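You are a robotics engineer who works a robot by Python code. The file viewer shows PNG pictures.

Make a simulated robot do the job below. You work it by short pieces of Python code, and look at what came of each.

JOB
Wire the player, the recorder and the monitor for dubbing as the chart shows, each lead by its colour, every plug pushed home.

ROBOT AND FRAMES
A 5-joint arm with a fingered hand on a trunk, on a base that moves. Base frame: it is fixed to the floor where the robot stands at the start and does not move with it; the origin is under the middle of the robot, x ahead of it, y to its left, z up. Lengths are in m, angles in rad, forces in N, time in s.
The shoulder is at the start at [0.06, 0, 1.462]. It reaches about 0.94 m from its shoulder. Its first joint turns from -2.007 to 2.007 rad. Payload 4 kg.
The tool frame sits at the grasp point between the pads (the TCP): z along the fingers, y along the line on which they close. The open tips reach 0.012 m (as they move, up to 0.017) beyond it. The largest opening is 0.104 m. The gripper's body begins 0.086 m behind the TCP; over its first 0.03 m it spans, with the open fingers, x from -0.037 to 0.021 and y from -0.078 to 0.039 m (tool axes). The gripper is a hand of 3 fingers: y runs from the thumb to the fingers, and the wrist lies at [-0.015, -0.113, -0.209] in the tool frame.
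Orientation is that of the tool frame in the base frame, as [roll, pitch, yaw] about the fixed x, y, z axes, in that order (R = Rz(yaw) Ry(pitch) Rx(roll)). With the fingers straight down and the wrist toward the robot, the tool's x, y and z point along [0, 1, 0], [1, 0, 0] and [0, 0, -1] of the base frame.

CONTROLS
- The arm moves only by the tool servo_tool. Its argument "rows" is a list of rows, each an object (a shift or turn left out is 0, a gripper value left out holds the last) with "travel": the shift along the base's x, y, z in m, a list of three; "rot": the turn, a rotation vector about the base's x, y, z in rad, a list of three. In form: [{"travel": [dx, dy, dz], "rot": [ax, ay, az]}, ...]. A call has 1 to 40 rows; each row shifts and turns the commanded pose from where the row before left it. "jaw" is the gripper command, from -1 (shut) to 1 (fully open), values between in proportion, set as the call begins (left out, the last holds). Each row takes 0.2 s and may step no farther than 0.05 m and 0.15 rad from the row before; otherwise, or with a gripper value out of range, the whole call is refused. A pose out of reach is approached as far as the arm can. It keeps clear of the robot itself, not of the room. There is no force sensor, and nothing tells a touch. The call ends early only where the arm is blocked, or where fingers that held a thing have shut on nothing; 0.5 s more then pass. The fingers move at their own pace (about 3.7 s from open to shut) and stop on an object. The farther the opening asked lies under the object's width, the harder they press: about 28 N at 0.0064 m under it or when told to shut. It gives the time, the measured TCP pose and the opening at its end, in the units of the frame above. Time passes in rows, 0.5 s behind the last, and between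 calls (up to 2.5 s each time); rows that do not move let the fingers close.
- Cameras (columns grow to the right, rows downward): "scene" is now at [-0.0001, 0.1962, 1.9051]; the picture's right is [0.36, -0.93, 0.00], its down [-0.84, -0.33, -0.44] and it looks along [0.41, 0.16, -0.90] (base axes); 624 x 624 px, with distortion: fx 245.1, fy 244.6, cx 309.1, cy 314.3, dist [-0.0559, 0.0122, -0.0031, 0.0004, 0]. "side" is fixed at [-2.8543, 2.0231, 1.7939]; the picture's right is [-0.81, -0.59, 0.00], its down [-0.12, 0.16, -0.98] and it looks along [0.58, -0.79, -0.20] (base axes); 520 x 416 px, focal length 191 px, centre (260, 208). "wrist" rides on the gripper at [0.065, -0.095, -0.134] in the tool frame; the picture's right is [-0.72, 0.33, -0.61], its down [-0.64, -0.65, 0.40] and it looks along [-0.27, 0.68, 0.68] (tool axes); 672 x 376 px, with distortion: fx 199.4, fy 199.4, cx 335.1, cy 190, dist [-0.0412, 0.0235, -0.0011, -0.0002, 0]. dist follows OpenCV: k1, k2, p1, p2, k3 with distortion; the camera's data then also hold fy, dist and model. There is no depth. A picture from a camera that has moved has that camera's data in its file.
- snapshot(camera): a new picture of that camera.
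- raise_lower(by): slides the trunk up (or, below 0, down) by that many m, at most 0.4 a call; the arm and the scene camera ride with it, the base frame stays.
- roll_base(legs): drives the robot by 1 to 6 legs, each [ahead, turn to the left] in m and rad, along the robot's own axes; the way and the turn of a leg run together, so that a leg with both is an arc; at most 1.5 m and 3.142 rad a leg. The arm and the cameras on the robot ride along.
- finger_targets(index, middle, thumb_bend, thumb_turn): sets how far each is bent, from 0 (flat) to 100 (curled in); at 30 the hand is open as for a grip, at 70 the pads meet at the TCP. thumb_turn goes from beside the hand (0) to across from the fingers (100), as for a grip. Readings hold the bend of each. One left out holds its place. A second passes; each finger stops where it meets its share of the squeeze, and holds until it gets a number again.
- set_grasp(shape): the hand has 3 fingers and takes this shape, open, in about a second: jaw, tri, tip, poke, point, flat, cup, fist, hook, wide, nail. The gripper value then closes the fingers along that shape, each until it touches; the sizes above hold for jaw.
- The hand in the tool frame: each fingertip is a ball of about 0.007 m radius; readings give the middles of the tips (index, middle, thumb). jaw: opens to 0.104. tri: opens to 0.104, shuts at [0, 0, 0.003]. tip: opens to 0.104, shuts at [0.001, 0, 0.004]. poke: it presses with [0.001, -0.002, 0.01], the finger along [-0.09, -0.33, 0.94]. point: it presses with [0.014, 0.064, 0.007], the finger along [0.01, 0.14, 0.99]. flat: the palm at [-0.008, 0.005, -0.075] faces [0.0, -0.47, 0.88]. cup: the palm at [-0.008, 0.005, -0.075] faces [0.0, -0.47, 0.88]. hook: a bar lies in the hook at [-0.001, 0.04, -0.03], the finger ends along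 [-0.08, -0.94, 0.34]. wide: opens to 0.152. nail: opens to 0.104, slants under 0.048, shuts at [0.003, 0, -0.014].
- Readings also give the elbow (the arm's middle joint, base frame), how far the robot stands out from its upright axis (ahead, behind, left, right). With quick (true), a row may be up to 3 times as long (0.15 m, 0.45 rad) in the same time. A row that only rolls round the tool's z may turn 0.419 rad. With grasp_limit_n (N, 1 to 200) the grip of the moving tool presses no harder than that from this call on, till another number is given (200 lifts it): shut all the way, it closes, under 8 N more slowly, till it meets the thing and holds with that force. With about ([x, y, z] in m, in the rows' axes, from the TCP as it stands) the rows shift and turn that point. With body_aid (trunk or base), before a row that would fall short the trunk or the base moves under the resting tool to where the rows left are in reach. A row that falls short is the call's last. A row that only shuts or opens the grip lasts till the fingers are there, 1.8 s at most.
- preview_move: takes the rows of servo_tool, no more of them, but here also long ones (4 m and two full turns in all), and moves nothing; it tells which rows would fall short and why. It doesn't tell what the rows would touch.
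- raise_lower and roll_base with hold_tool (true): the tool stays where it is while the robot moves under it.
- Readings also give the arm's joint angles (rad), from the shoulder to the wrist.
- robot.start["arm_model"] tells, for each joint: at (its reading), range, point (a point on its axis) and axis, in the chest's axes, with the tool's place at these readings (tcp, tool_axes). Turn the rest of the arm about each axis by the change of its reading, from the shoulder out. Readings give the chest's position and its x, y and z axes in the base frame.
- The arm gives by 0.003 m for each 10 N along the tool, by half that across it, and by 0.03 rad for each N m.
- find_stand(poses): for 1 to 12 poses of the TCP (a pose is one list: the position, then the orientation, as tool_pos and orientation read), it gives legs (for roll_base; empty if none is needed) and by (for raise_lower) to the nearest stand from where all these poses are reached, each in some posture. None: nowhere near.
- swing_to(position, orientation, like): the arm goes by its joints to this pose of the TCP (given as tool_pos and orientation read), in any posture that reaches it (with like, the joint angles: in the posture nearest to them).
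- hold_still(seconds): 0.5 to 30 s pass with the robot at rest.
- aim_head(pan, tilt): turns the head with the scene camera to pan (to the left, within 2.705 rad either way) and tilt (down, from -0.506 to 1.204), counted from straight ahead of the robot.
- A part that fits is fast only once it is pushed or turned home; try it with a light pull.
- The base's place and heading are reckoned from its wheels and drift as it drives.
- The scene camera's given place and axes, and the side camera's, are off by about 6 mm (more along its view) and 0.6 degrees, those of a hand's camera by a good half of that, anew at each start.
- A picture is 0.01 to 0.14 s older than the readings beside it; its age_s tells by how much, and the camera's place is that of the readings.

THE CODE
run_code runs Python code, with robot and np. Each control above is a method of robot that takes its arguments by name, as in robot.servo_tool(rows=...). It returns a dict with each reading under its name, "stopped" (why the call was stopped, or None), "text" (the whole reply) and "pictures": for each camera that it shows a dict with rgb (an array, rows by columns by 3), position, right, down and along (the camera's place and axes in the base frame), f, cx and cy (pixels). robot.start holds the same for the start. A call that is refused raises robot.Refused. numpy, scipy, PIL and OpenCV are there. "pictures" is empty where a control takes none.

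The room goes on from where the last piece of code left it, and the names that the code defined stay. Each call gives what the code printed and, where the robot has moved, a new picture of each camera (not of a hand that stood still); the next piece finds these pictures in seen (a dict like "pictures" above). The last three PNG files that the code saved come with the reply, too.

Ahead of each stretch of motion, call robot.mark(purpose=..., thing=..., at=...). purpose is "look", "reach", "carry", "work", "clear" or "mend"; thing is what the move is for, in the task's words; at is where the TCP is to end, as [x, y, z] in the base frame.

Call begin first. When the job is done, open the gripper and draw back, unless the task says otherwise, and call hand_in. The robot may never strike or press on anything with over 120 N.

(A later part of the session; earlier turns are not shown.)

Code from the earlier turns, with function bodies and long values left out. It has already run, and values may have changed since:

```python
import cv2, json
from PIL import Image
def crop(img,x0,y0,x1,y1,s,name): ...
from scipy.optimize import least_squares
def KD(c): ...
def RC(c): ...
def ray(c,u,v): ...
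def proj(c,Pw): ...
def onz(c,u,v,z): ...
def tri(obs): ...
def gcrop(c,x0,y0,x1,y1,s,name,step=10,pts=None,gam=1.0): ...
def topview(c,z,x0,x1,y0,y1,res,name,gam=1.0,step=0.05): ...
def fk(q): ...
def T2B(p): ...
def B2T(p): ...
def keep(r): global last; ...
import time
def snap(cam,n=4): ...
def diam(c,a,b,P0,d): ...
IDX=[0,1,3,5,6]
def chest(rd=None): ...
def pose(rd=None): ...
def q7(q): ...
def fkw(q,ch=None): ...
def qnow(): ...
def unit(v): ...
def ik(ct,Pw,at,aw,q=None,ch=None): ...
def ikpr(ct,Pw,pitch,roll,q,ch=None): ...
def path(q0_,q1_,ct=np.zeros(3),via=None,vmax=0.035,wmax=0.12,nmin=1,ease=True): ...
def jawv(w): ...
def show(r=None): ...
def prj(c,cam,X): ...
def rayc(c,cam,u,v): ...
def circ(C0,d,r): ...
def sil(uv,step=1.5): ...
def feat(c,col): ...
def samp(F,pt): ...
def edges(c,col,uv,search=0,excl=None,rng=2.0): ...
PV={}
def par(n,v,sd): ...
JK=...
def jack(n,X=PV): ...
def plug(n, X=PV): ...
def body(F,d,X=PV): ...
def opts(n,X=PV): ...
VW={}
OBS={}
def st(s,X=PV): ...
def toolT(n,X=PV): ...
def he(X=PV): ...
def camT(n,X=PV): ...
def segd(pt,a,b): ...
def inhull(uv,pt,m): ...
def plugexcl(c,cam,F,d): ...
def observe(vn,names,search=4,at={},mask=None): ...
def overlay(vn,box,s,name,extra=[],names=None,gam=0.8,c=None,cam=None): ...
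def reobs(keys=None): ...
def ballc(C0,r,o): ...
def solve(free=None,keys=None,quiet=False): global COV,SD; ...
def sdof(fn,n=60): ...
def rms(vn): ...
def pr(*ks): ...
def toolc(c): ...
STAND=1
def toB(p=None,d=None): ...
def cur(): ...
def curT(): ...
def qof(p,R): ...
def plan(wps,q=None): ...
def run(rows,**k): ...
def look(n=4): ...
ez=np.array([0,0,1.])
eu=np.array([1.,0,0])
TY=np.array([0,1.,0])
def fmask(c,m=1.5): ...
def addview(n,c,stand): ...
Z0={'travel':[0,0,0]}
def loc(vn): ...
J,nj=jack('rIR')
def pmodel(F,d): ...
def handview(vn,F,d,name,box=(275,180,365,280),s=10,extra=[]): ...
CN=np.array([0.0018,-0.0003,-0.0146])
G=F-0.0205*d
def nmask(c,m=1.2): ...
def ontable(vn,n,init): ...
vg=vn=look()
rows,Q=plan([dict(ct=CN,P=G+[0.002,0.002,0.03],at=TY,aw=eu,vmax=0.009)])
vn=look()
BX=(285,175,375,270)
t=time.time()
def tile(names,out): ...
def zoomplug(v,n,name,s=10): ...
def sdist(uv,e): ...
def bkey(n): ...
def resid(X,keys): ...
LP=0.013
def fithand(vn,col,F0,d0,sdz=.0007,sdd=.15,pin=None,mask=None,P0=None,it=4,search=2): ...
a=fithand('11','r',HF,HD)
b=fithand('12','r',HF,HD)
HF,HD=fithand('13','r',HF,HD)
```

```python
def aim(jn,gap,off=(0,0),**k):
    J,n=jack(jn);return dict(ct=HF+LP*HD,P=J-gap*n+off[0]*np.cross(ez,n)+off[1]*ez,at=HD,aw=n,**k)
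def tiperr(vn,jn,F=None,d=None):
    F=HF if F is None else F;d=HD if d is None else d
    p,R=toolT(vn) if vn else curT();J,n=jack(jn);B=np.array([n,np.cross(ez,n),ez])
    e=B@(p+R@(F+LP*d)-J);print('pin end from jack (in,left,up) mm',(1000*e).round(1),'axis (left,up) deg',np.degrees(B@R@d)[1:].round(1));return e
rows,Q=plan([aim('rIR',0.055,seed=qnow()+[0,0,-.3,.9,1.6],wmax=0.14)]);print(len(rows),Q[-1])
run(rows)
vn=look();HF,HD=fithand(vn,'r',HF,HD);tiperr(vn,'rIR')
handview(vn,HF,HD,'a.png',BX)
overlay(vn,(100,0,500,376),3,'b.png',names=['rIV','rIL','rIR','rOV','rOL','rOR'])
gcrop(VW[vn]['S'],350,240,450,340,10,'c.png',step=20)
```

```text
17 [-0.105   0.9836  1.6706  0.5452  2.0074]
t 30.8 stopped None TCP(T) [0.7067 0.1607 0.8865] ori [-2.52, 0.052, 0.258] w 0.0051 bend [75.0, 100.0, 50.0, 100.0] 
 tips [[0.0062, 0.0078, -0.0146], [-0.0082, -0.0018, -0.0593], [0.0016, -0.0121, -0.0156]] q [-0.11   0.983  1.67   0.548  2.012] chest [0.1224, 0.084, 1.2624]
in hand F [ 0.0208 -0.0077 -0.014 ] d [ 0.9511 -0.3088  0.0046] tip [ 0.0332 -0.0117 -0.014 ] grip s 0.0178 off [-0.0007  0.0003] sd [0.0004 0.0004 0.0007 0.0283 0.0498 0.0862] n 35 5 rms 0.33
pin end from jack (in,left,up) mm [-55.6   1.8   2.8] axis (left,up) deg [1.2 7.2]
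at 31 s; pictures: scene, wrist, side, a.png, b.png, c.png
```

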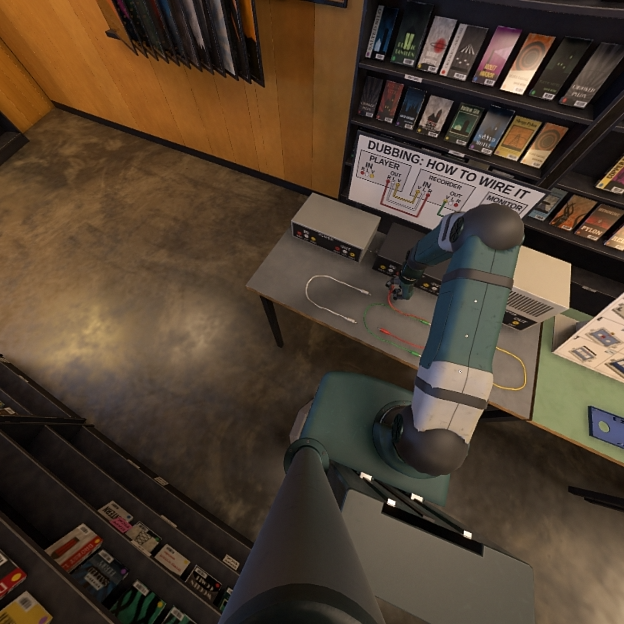

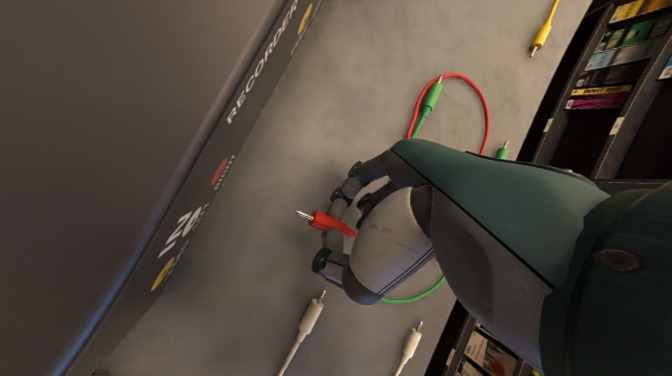

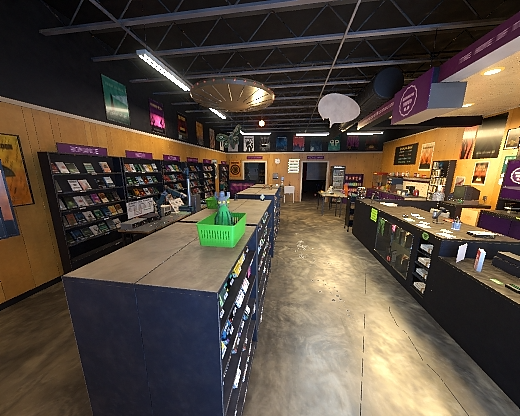

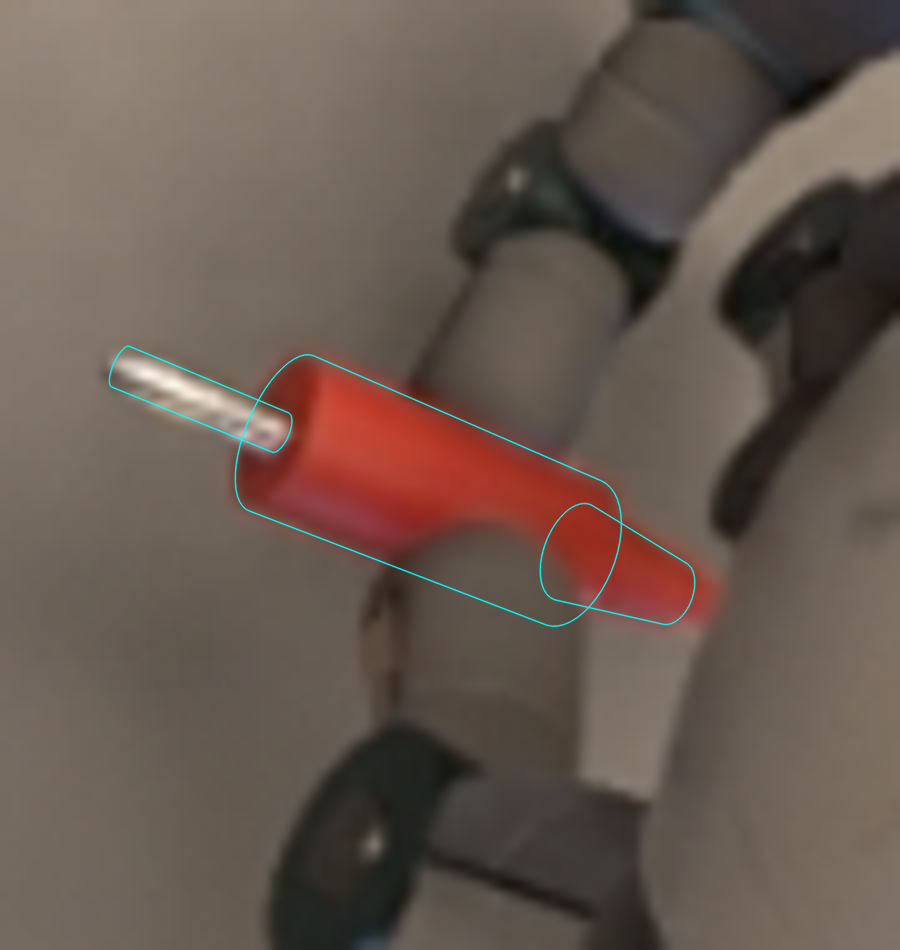

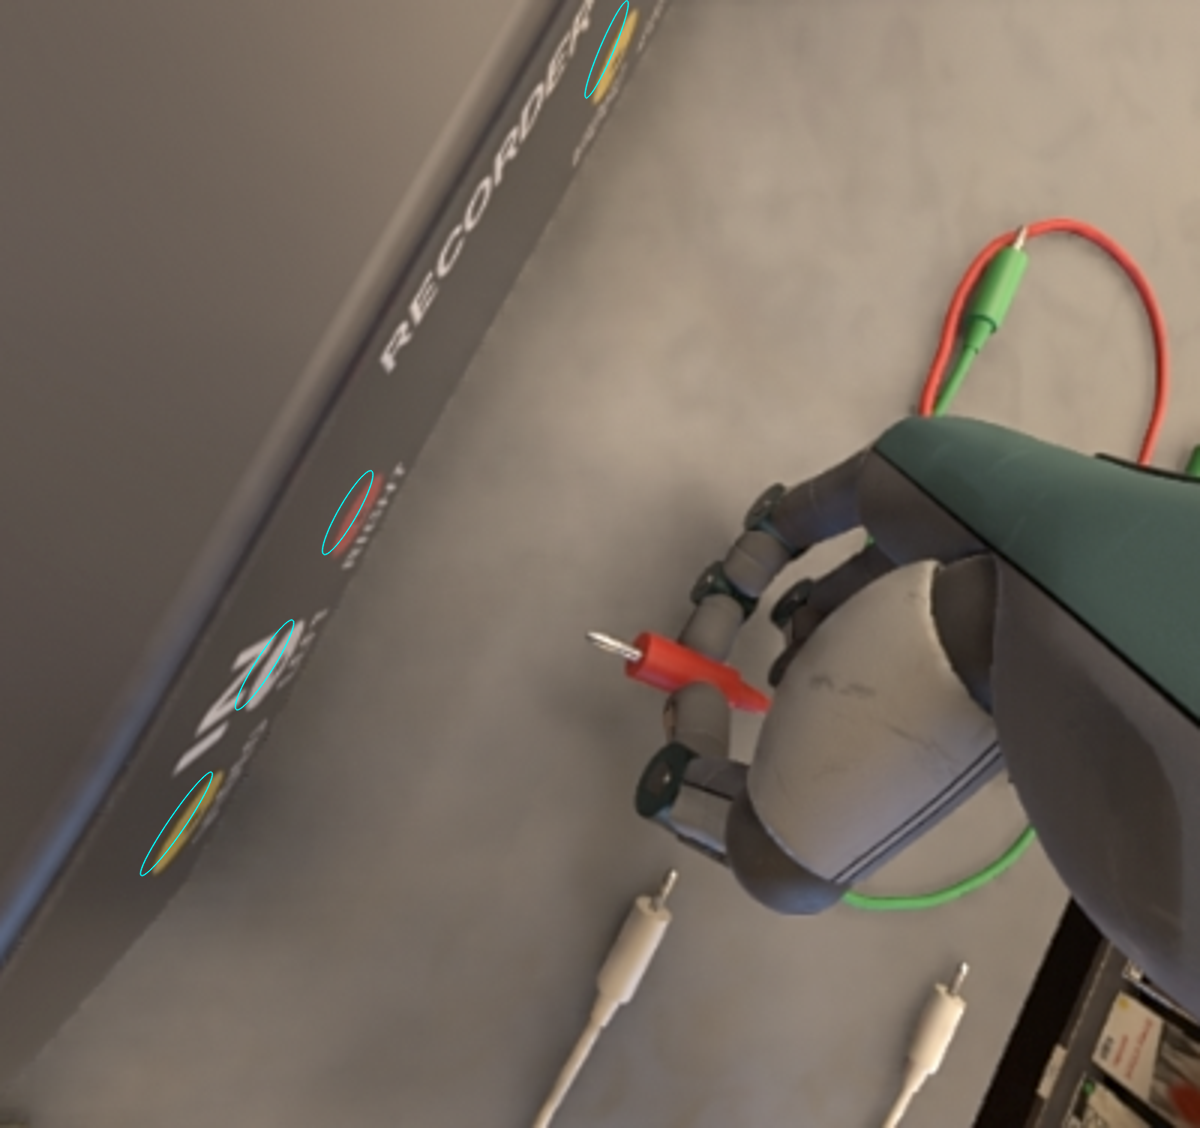

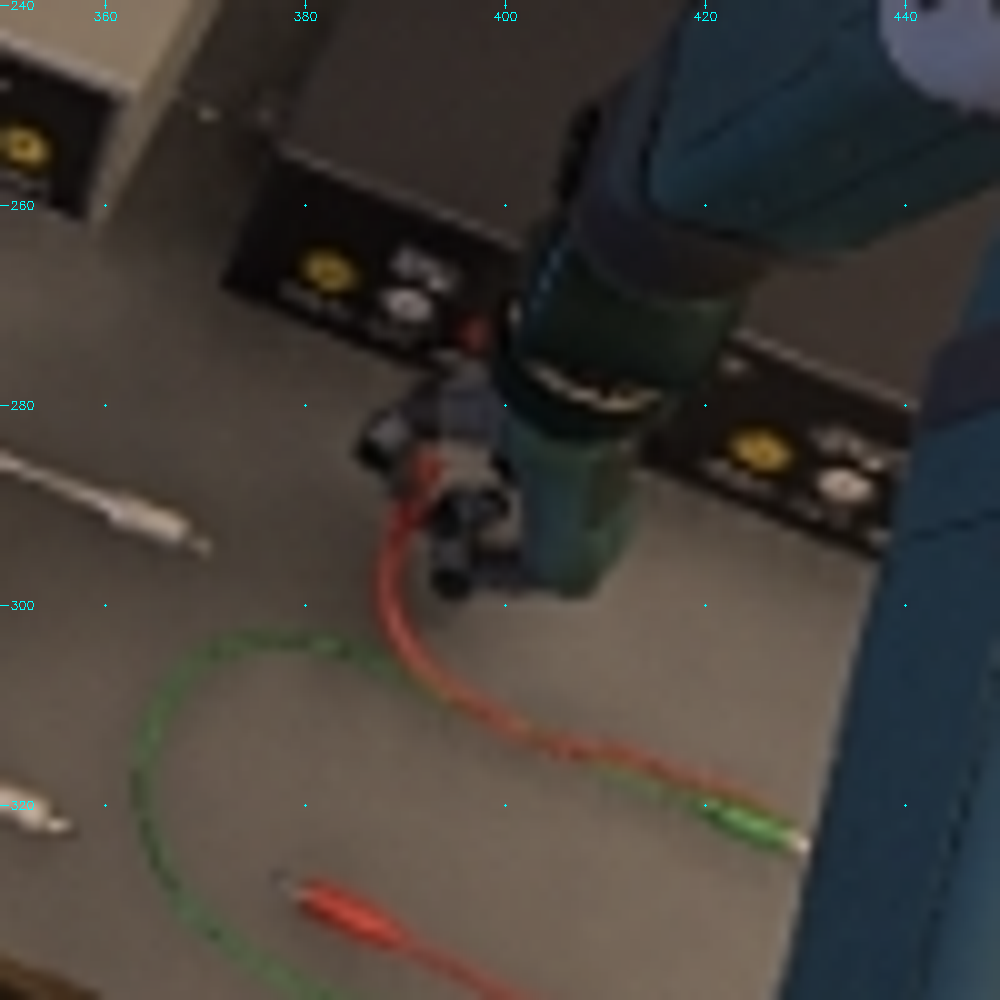

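```python
from scipy.special import ndtr
def hats(t,n):
    k=np.linspace(-1,1,n);return np.clip(1-abs(np.clip(t,-1,1)[:,None]-k)/(k[1]-k[0]),0,None)
def photofit(c,cam,F0,d0,P0,mask=None,sdp=(.001,.0007),sdd=(.3,.2),show=None,up=np.array([0,0,1.]),dprior=None):
    L=PV['Lb'][0];Rb=0.006
    def shapes(F,d):
        T=F+(LP-.0015)*d
        return [prj(c,cam,M) for M in (np.vstack([circ(F,d,Rb),circ(F-L*d,d,Rb)]),np.vstack([circ(F,d,.0015),ballc(T,.0015,cam[0])]),np.vstack([circ(F-L*d,d,.0039),circ(F-(L+.0105)*d,d,.0026)]),np.vstack([circ(F-(L+.009)*d,d,.002),circ(F-(L+.02)*d,d,.002)]))]
    m=shapes(F0,d0);al=np.vstack(m[:3]);lo=np.maximum(al.min(0).astype(int)-5,0);hi=np.minimum(al.max(0).astype(int)+6,c['fl'].shape[1::-1])
    X,Y=np.meshgrid(np.arange(lo[0],hi[0]),np.arange(lo[1],hi[1]));px=np.stack([X.ravel(),Y.ravel()],1).astype(float)
    k=np.min([sdist(a,px) for a in m[:3]],0)<3.5
    if mask: k&=~mask(px)
    px=px[k];I=c['fl'][px[:,1].astype(int),px[:,0].astype(int)]
    M3=np.array([[.299,.587,.114],[-.169,-.331,.5],[.5,-.419,-.081]]);YC=I@M3.T
    g=np.stack(np.meshgrid(np.arange(lo[0],hi[0]+4,4.),np.arange(lo[1],hi[1]+4,4.)),-1).reshape(-1,2)
    Bg=np.exp(-((px[:,None]-g[None])**2).sum(2)/(2*3.**2));Bg=Bg[:,Bg.max(0)>.4];Bg=np.c_[np.ones(len(px))*30,Bg]
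    s0=(F0-P0)@d0;a=unit(np.cross(up,d0));b=np.cross(d0,a)
    def un(x):
        d=unit(d0+x[3]*a+x[4]*b);return P0+x[1]*a+x[2]*b+(s0+x[0])*d,d
    def f(x,ret=False):
        F,d=un(x);m=shapes(F,d);sB,sP,sT,sC=[sdist(q,px)-x[7] for q in m];sT=np.minimum(sT,sC)
        front=d@(cam[0]-F)>0;rear=d@(cam[0]-F+L*d)<0
        sE=sdist(m[0][:48] if front else m[0][48:],px)-x[7] if (front or rear) else np.full(len(px),99.)
        ax=prj(c,cam,np.array([F,F-L*d]));n=unit(ax[0]-ax[1]);lon=(px-ax.mean(0))@n/np.linalg.norm(ax[0]-ax[1]);n=np.array([n[1],-n[0]]);w=abs((m[0]-ax[0])@n).max();t=(px-ax[0])@n/w
        out=[];pred=[]
        for sg,ch,wt in ((x[5],[0],1.),(x[6],[1,2],.7)):
            mB,mP,mT,mE=[ndtr(-s/sg) for s in (sB,sP,sT,sE)];mE=np.minimum(mE,mB)
            if front: wP=mP;wE=(1-mP)*mE;wS=(1-mP)*(mB-mE);wT=(1-mB)*mT
            else: wT=mT;wE=(1-mT)*mE;wS=(1-mT)*(mB-mE);wP=(1-mB)*mP
            wB=np.clip(1-wP-wE-wS-wT,0,1)
            A=np.c_[30*wS[:,None]*np.c_[hats(t,6),lon],30*wE[:,None]*hats(t,2),30*wP[:,None]*hats(t*4,3 if wt==1 else 2),30*wT[:,None]*hats(t*1.8,3),wB[:,None]*Bg]
            co=np.linalg.solve(A.T@A+.05*np.eye(A.shape[1]),A.T@YC[:,ch]);r=(A@co-YC[:,ch]);out.append(r.ravel()*wt/6);pred.append(A@co)
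        if ret: return np.hstack(pred)
        pri=[x[1]/sdp[0],x[2]/sdp[1],x[3]/sdd[0],x[4]/sdd[1],(x[5]-.65)/.1,(x[6]-1.)/.15,x[7]/.05]
        if dprior: pri+=list(dprior(F,d))
        o=np.concatenate(out);o=np.sign(o)*np.sqrt(2*(np.sqrt(1+o*o)-1))
        return np.r_[o,pri]
    x=np.array([0,(F0-P0)@a,(F0-P0)@b,0,0,.65,1.,0]);sc=np.array([.001]*3+[.03]*2+[.2]*3)
    so=least_squares(lambda y:f(x+(y-1)*sc),np.ones(8),diff_step=.02,max_nfev=25);x=x+(so.x-1)*sc
    F,d=un(x);sd=np.sqrt(np.diag(np.linalg.inv(so.jac.T@so.jac)))*sc
    print('photo F',F,'d',d,'tip',F+LP*d,'s %.4f'%(s0+x[0]),'off',x[1:3],'blur',x[5:],'sd',sd[:5],'rms %.2f'%np.sqrt(np.mean(so.fun**2)))
    if show:
        im=c['rgb'].copy();im[px[:,1].astype(int),px[:,0].astype(int)]=np.clip(f(x,True)@np.linalg.inv(M3).T,0,255)
        Image.fromarray(np.hstack([c['rgb'][lo[1]:hi[1],lo[0]:hi[0]],im[lo[1]:hi[1],lo[0]:hi[0]]])).resize(((hi[0]-lo[0])*16,(hi[1]-lo[1])*8),Image.BICUBIC).save(show)
    return F,d
def pinchc(c): ft=np.array(c['rd']['fingertips']);return ft[0]*.53+ft[2]*.47+[0,0,.001]
# check on plugs known to lie level
for v,n in (('11','Wf'),('13','Wf'),('5','Rf'),('3','Rf'),('14','Wf')):
    F,d=plug(n);photofit(VW[v],camT(v),F,d,F-.018*d,mask=fmask(VW[v]) if n=='Rf' else None)
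F,d=photofit(VW['11'],he(),*a,pinchc(VW['11']),nmask(VW['11']))
F,d=photofit(VW['13'],he(),HF,HD,pinchc(VW['13']),nmask(VW['13']),show='b.png')
HF,HD=photofit(VW[vn],he(),HF,HD,pinchc(VW[vn]),nmask(VW[vn]),show='a.png')
observe(vn,['rIV','rIR','rOV','Wf','Wn','Yf'],4);solve(quiet=True);reobs([k for k in OBS if k[0]==vn]);solve(quiet=True);rms(vn);pr('he','zt','zj','rec','v'+vn)
tiperr(vn,'rIR')
overlay(vn,(100,0,560,376),2.7,'c.png')
```

```text
photo F [0.6741 0.2294 0.8638] d [ 0.0286 -0.9989 -0.0372] tip [0.6745 0.2164 0.8633] s 0.0167 off [ 0.0009 -0.0018] blur [0.6382 1.2624 0.0618] sd [0.0001 0.0001 0.0001 0.0012 0.0019] rms 0.46
photo F [0.6734 0.2288 0.8647] d [ 0.0223 -0.9991 -0.0363] tip [0.6737 0.2158 0.8642] s 0.0173 off [ 0.0003 -0.0009] blur [0.5787 1.082  0.0821] sd [0.0001 0.0001 0.0002 0.0016 0.0033] rms 0.43
photo F [0.6887 0.1298 0.8709] d [-0.1245  0.9873  0.099 ] tip [0.6871 0.1426 0.8721] s 0.0192 off [0.0008 0.0027] blur [ 1.0585  1.6187 -0.1697] sd [0.0001 0.0001 0.0002 0.0046 0.0071] rms 0.50
photo F [0.6909 0.129  0.8669] d [-0.0326  0.9993  0.0171] tip [0.6905 0.142  0.8671] s 0.0182 off [0.0004 0.0004] blur [ 0.5604  1.0949 -0.0333] sd [0.0002 0.0003 0.0005 0.0134 0.0237] rms 0.31
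photo F [0.6737 0.227  0.8674] d [-0.0042 -0.9999 -0.016 ] tip [0.6736 0.214  0.8672] s 0.0191 off [0.0011 0.0015] blur [ 0.6181  1.1062 -0.0316] sd [0.0002 0.0002 0.0003 0.0034 0.0057] rms 0.38
photo F [ 0.0212 -0.0026 -0.0117] d [ 0.9917 -0.0693  0.1079] tip [ 0.0341 -0.0035 -0.0103] s 0.0177 off [-0.0006  0.0005] blur [0.7941 1.175  0.0284] sd [0.0001 0.0002 0.0002 0.0106 0.0149] rms 0.38
photo F [ 0.0202 -0.0054 -0.0108] d [ 0.9643 -0.2561  0.0677] tip [ 0.0328 -0.0087 -0.01  ] s 0.0163 off [0.0007 0.0023] blur [ 0.6816  1.2372 -0.0291] sd [0.0002 0.0002 0.0003 0.0058 0.0099] rms 0.51
photo F [ 0.02   -0.0053 -0.0104] d [ 0.9628 -0.2701  0.0064] tip [ 0.0325 -0.0088 -0.0103] s 0.0164 off [0.0007 0.0036] blur [ 0.8451  1.1999 -0.0473] sd [0.0001 0.0001 0.0001 0.0056 0.0089] rms 0.49
rIV:0.11(52) rIR:0.17(40) rOV:0.38(47) Wf:0.18(48) Wn:0.17(22)
he [-0.0042  0.009   0.005   0.0048 -0.0011 -0.0006] [0.0004 0.0004 0.0006 0.0015 0.0009 0.0021]
zt [0.8609] [0.0006]
zj [0.9004] [0.0006]
rec [0.7955 0.097  0.0126] [0.0005 0.0003 0.0023]
v14 [0.0002 0.0002 0.0006 0.0005 0.001  0.0018] [0.0005 0.0004 0.0003 0.0014 0.0013 0.001 ]
pin end from jack (in,left,up) mm [-55.2   1.9  -2.3] axis (left,up) deg [-0.3  5.7]
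at 31 s; pictures: b.png, a.png, c.png
```

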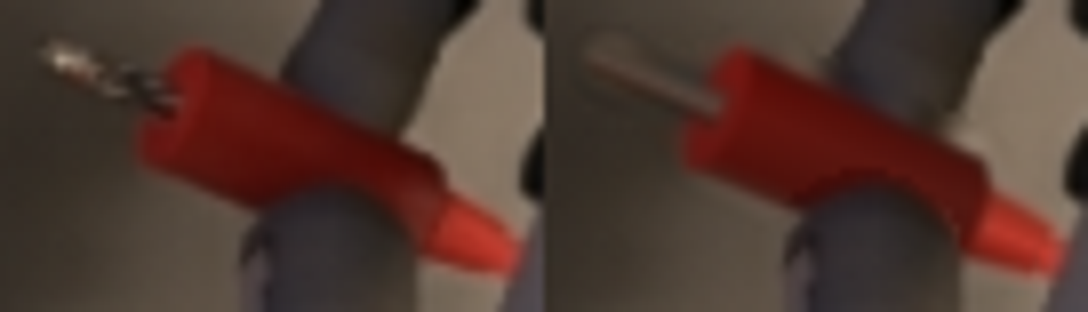

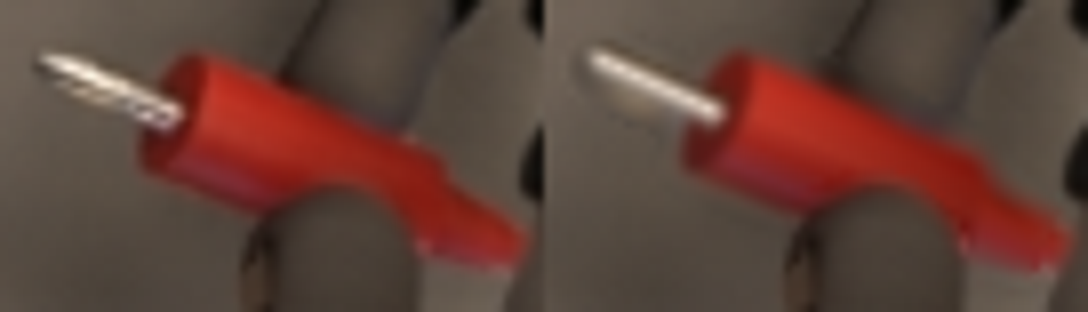

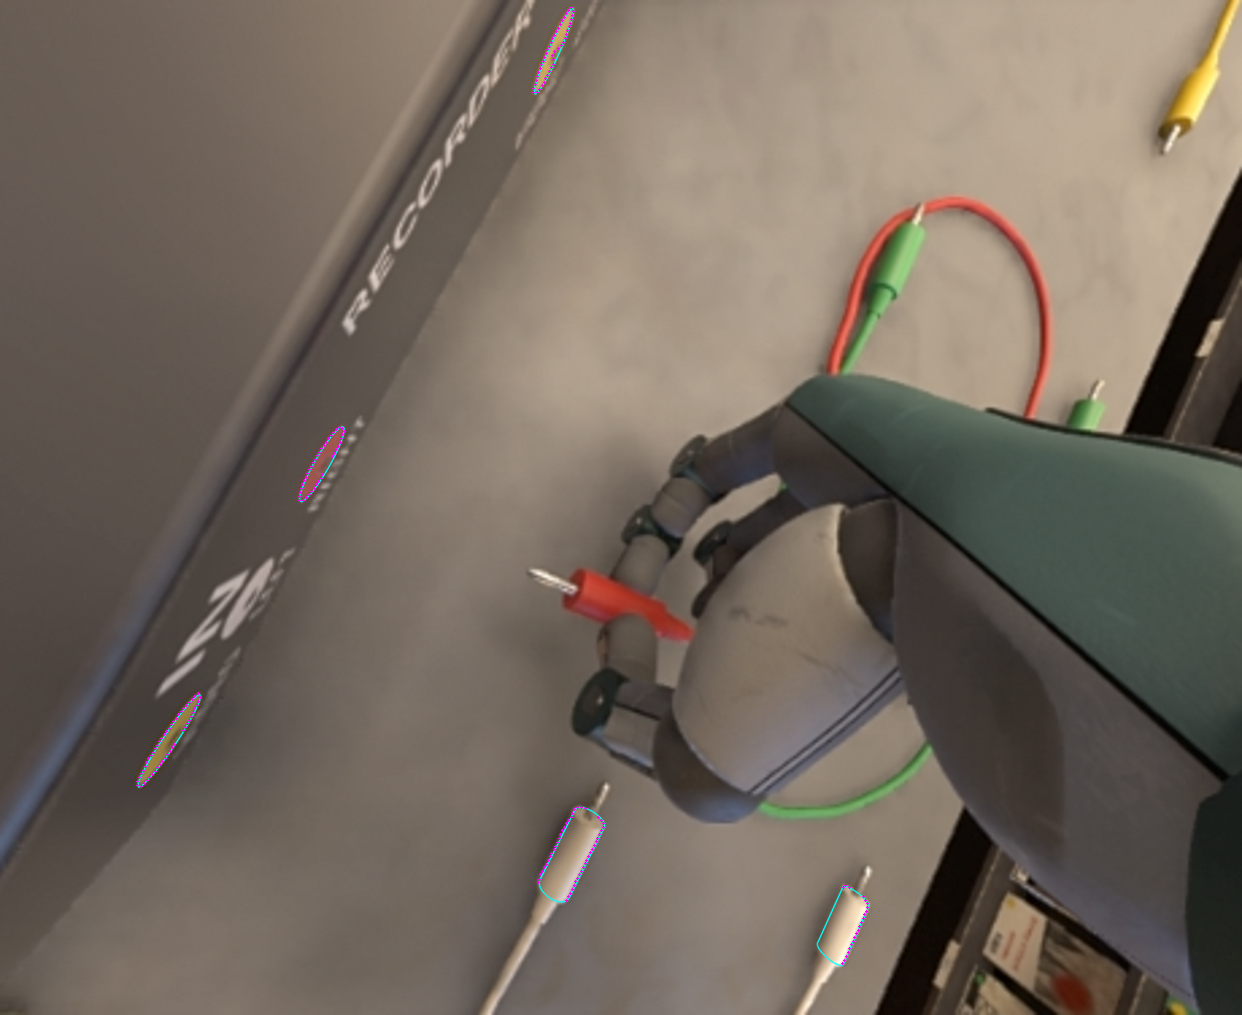

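```python
def rescale(F,d,P0):
    o=he()[0];w=unit((P0-o)-((P0-o)@d)*d);k=((P0-o)@w)/((F-o)@w);return o+k*(F-o)
def inhand(vn,col,show=None,sdd=.15):
    global HF,HD
    c=VW[vn];P0=pinchc(c)+[0,-.0005,0.0002]
    F1,d1=fithand(vn,col,HF,HD,sdd=sdd);F2,d2=photofit(c,he(),F1,d1,P0,nmask(c),show=show)
    F1=rescale(F1,d1,P0);F2=rescale(F2,d2,P0)
    HF,HD=(F1+2*F2)/3,unit(d1+2*d2);print('=> F',HF,'d',HD,'tip',HF+LP*HD)
inhand(vn,'r');tiperr(vn,'rIR')
def plan(wps,q=None,vn=None):
    if q is None:
        if vn: p,R=toolT(vn);t,M=st(STAND);q=qof(M.T@(p-t),M.T@R)
        else: q=qof(*cur())
    rows=[];Q=[q]
    for w in wps:
        w=dict(w);c_=np.asarray(w.pop('ct'),float);seed=w.pop('seed',q)
        q1,e=ik(c_,toB(w.pop('P')),w.pop('at'),toB(d=w.pop('aw')),q=np.array(seed,float));assert e<2e-4,('ik',e,q1)
        if 'via' in w: w['via']=[toB(a) for a in w['via']]
        r_,qs=path(q,q1,c_,**w);rows+=r_;Q+=list(qs[1:]);q=q1
    return rows,np.array(Q)
rows,Q=plan([aim('rIR',0.016,vmax=0.012)],vn=vn)
p,R,pts=fkw(Q[-1]);
for nm,t in (('knuckle',[.024,.03,-.07]),('thumb base',[.024,-.03,-.07]),('body',[.021,.039,-.086])): print(nm,(np.array(t)-HF)@HD, (R@(np.array(t)-HF))[2])
```

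```text
in hand F [ 0.021  -0.0079 -0.0141] d [ 0.9517 -0.3072  0.0028] tip [ 0.0333 -0.0119 -0.0141] grip s 0.0180 off [-0.0008  0.0002] sd [0.0005 0.0004 0.0007 0.027  0.0479 0.0856] n 35 5 rms 0.32
photo F [ 0.0204 -0.0061 -0.0113] d [ 0.9653 -0.2607  0.0157] tip [ 0.0329 -0.0095 -0.0111] s 0.0168 off [0.0004 0.0023] blur [ 0.8531  1.1903 -0.0457] sd [0.0001 0.0001 0.0002 0.0058 0.0092] rms 0.48
=> F [ 0.021  -0.0075 -0.0134] d [ 0.961  -0.2763  0.0114] tip [ 0.0335 -0.011  -0.0132]
pin end from jack (in,left,up) mm [-54.1   1.8   1.3] axis (left,up) deg [0.2 5.7]
knuckle -0.008077900492039143 0.02614352477419728
thumb base 0.008499397570486974 0.0586474798311768
body -0.013630218761659504 0.03495029979345566
at 31 s; pictures: none, as the robot has not moved
```

```python
rows,Q=plan([aim('rIR',0.004,vmax=0.014)],vn=vn)
run(rows+[Z0])
vn=look();inhand(vn,'r');tiperr(vn,'rIR')
handview(vn,HF,HD,'a.png',BX)
overlay(vn,(100,0,600,376),2.5,'b.png',names=['rIV','rIL','rIR','rOV','Wf','Wn','Yf'])
gcrop(VW[vn]['S'],350,240,450,340,10,'c.png',step=20)
```

```text
t 32.2 stopped None TCP(T) [0.7546 0.1587 0.8881] ori [-2.561, 0.145, 0.251] w 0.0051 bend [75.0, 100.0, 50.0, 100.0] 
 tips [[0.0062, 0.0078, -0.0146], [-0.0082, -0.0018, -0.0593], [0.0016, -0.0121, -0.0156]] q [-0.087  1.115  1.347  0.834  1.993] chest [0.1226, 0.084, 1.2624]
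in hand F [ 0.0215 -0.0071 -0.0128] d [ 0.962  -0.264   0.0693] tip [ 0.034  -0.0106 -0.0119] grip s 0.0184 off [-0.0008  0.0003] sd [0.0008 0.0004 0.0007 0.0587 0.104  0.1163] n 16 8 rms 0.47
photo F [ 0.0175 -0.0067 -0.0159] d [ 0.88   -0.407  -0.2447] tip [ 0.0289 -0.012  -0.0191] s 0.0150 off [0.0014 0.0016] blur [ 0.8749  1.2142 -0.0558] sd [0.0004 0.0003 0.0005 0.007  0.0094] rms 0.28
=> F [ 0.0193 -0.0078 -0.0162] d [ 0.9203 -0.3645 -0.142 ] tip [ 0.0313 -0.0125 -0.018 ]
pin end from jack (in,left,up) mm [-5.4 -2.5  4.6] axis (left,up) deg [-0.6 10.5]
at 32 s; pictures: scene, wrist, side, a.png, b.png, c.png
```

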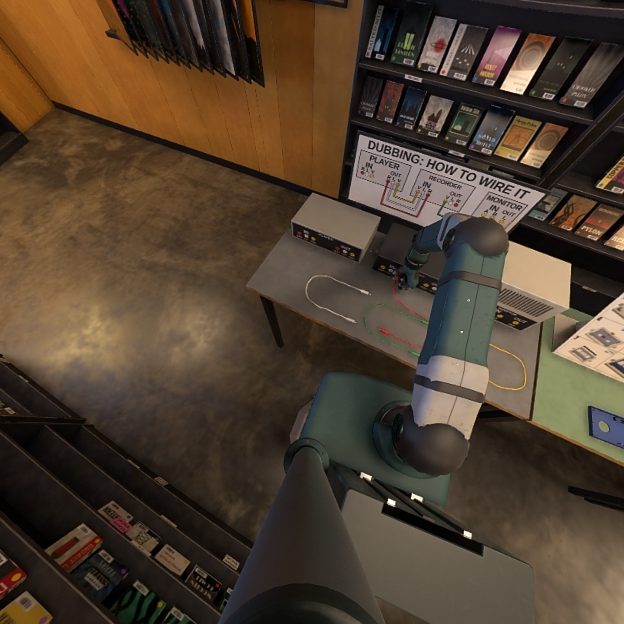

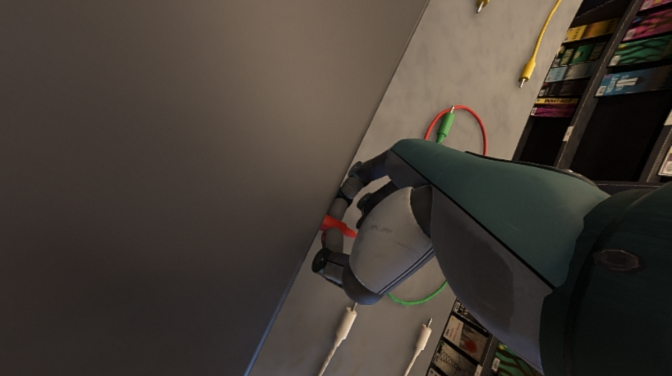

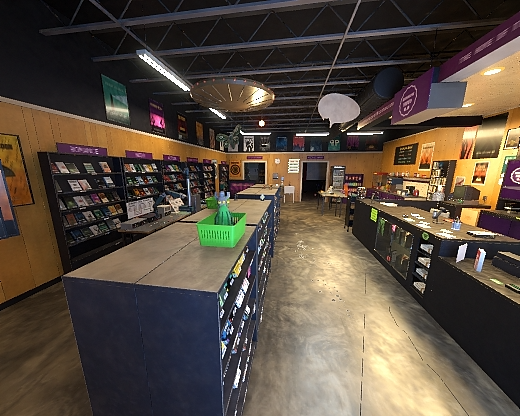

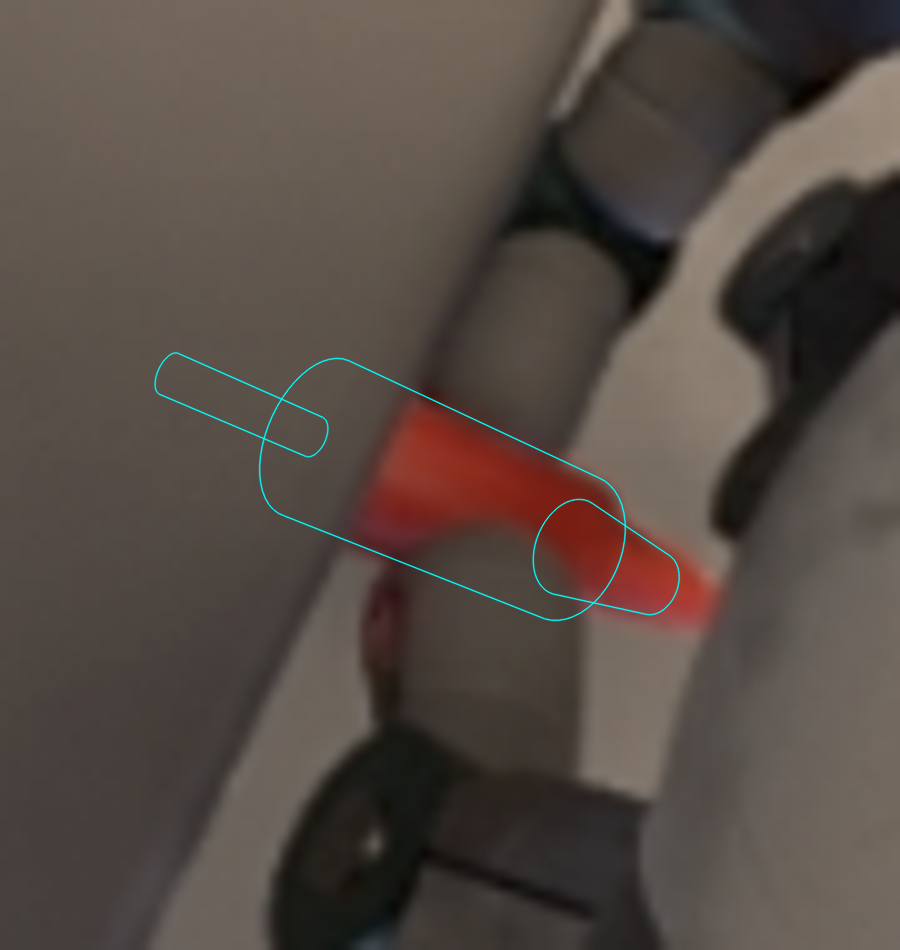

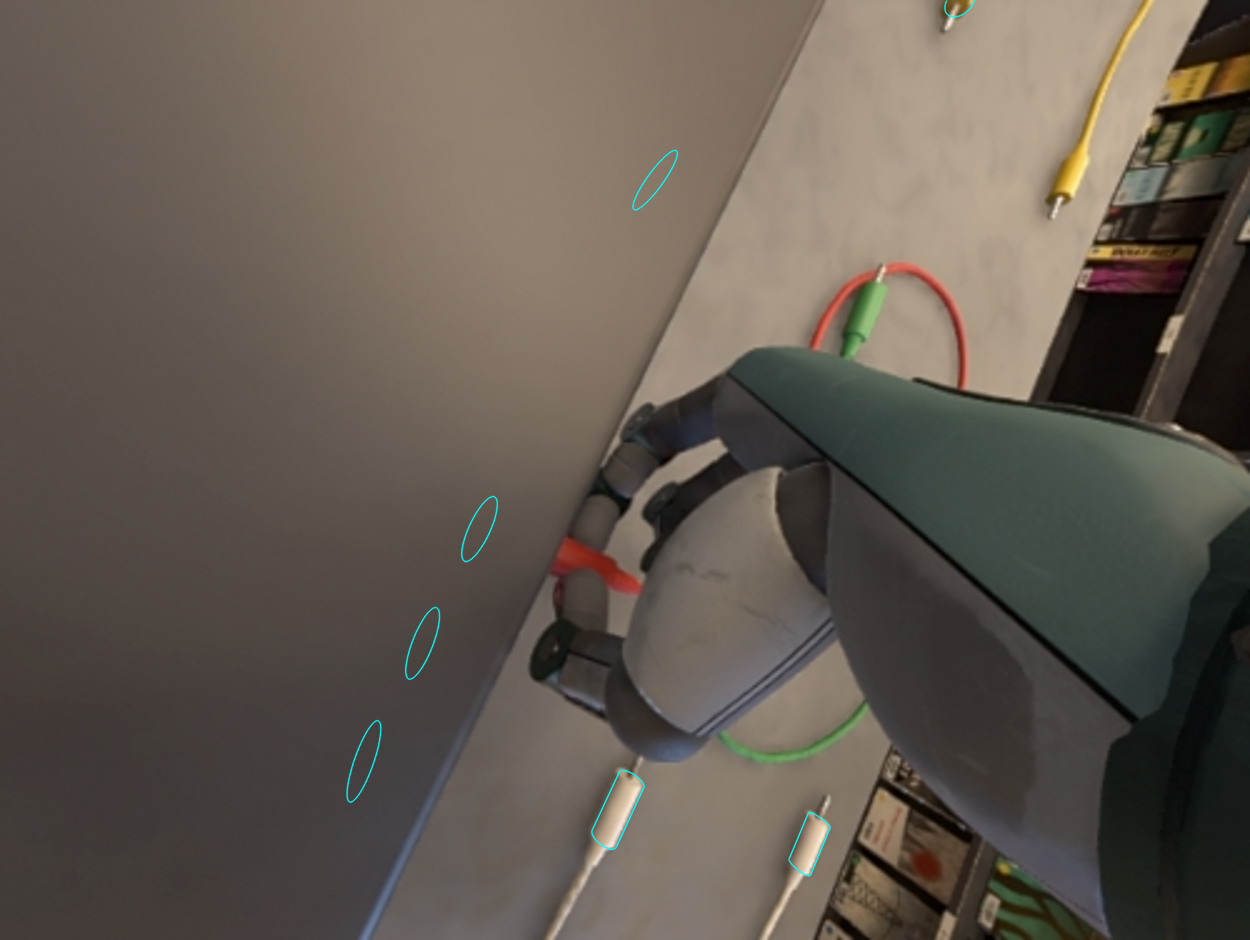

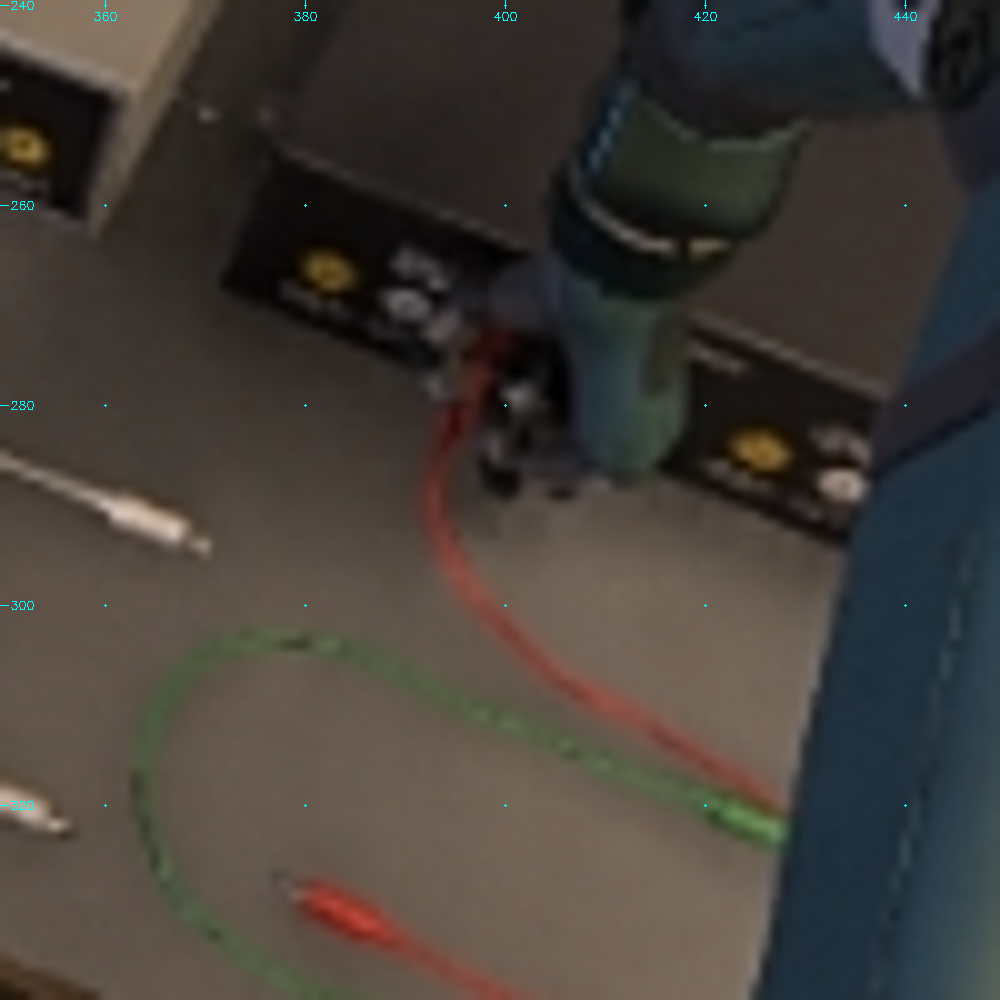

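```python
HF=np.array([0.021,-0.0075,-0.0134]);HD=unit([0.961,-0.2763,0.0114])
observe(vn,['Wf','Wn'],2);loc(vn);tiperr(vn,'rIR')
J,nj=jack('rIR')
robot.mark(purpose='work',thing='red plug into recorder IN RIGHT',at=toB(J-0.022*nj).tolist())
rows,Q=plan([aim('rIR',-0.005,vmax=0.003)],vn=vn)
run(rows+[Z0])
v0=vn;vn=look();observe(vn,['Wf','Wn'],2);loc(vn);tiperr(vn,'rIR')
handview(v0,HF,HD,'a.png',BX,7);handview(vn,HF,HD,'b.png',BX,7);tile(['a.png','b.png'],'c.png')
import os;os.remove('a.png');os.remove('b.png')
```

```text
Wf:0.30(25) Wn:0.19(19)
corr [-0.0005  0.0001  0.0003  0.0002 -0.0002  0.0001]
pin end from jack (in,left,up) mm [-4.1 -1.4 -0.1] axis (left,up) deg [-0.2  0.2]
t 33.4 stopped None TCP(T) [0.7616 0.161  0.8883] ori [-2.562, 0.146, 0.249] w 0.0051 bend [75.0, 100.0, 50.0, 100.0] 
 tips [[0.0062, 0.0078, -0.0146], [-0.0082, -0.0018, -0.0593], [0.0016, -0.0121, -0.0156]] q [-0.087  1.133  1.307  0.862  1.995] chest [0.1222, 0.0837, 1.2624]
Wf:0.60(27) Wn:0.35(17)
corr [ 0.0003  0.0005  0.0004  0.0004  0.0011 -0.0004]
pin end from jack (in,left,up) mm [ 1.9 -0.4 -0. ] axis (left,up) deg [-0.3  0.1]
at 33 s; pictures: scene, wrist, side, c.png
```

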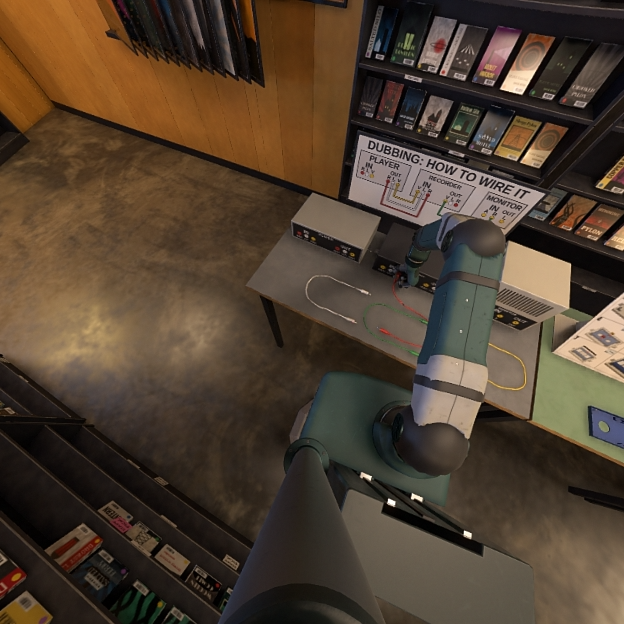

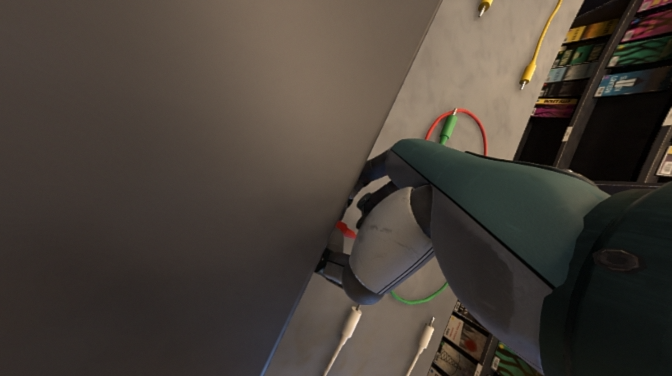

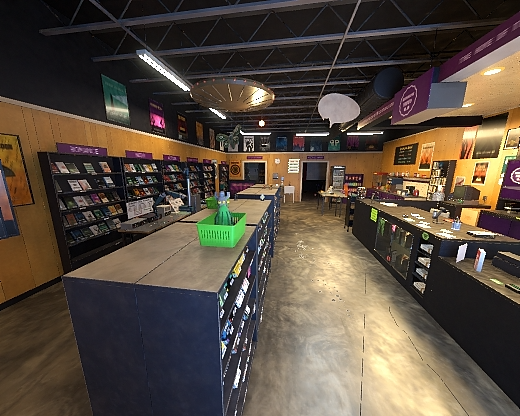

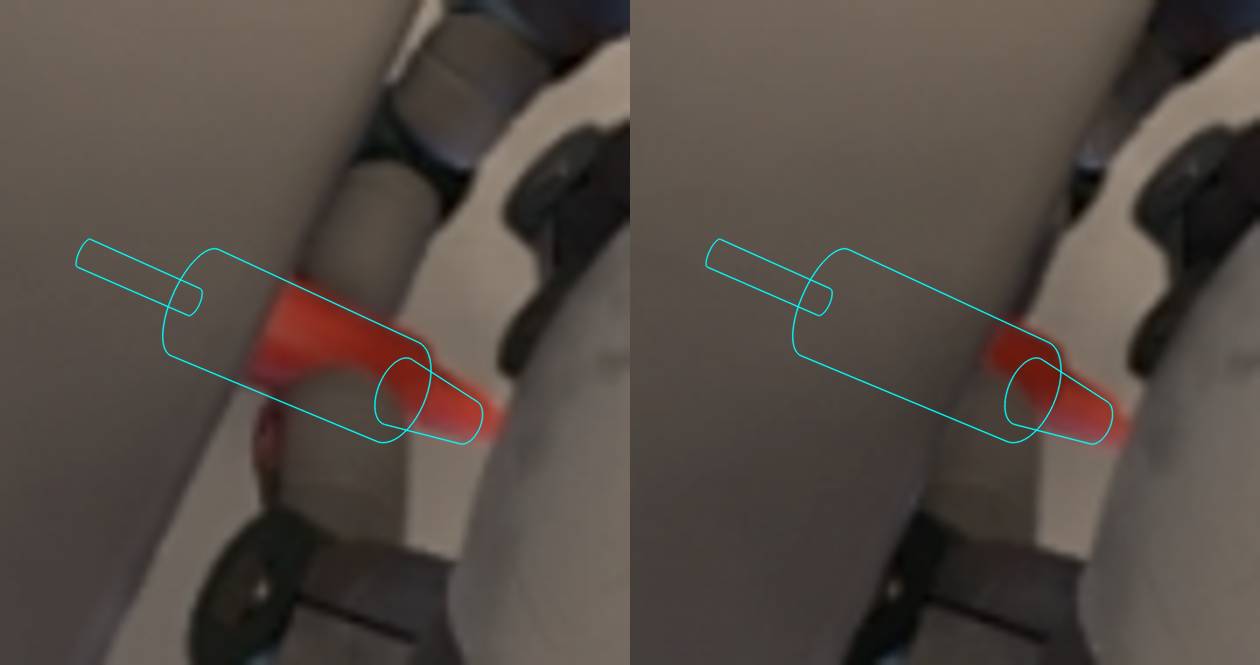

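```python
print(Q,np.sum([B2T(r['travel']) for r in rows],0))
for v in (v0,vn):
    print(B2T(VW[v]['pR'][0]),B2T(VW[v]['rd']['tool_pos']),B2T(fkw(np.array(VW[v]['rd']['joint angles'])[IDX])[0]),VW[v]['S']['position'])
def diffim(v0,v1,name,box=BX,s=10):
    D=np.clip(128+2*(VW[v1]['fl']-VW[v0]['fl']),0,255).astype('uint8');crop(D,*box,s,name)
diffim(v0,vn,'a.png',(300,180,390,300),8)
pv=robot.preview_move(rows=[Z0]);p,R=cur();print(pv['text'],[p+R@np.array(t) for t in last['fingertips']])
```

```text
[[-0.0836  1.1166  1.3463  0.8359  1.9898]
 [-0.0835  1.1212  1.3358  0.8424  1.989 ]
 [-0.0832  1.1279  1.3204  0.852   1.9879]
 [-0.083   1.1347  1.3047  0.8617  1.9867]
 [-0.0828  1.1395  1.2939  0.8683  1.986 ]] [0.009  0.0014 0.0002]
[0.7561 0.1585 0.8878] [0.7546 0.1587 0.8881] [0.7556 0.1604 0.8891] [0.0138 0.2458 1.7052]
[0.7613 0.1592 0.8878] [0.7616 0.161  0.8883] [0.7617 0.1615 0.889 ] [0.0133 0.2455 1.7052]
every row is in reach
fingertips at the last pose, as now bent (base frame): [[0.613, 0.484, 0.895], [0.61, 0.466, 0.94], [0.606, 0.498, 0.908]] [array([0.6116, 0.4815, 0.8947]), array([0.6078, 0.4635, 0.939 ]), array([0.6048, 0.4964, 0.907 ])]
at 33 s; pictures: scene, wrist, side, a.png
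```

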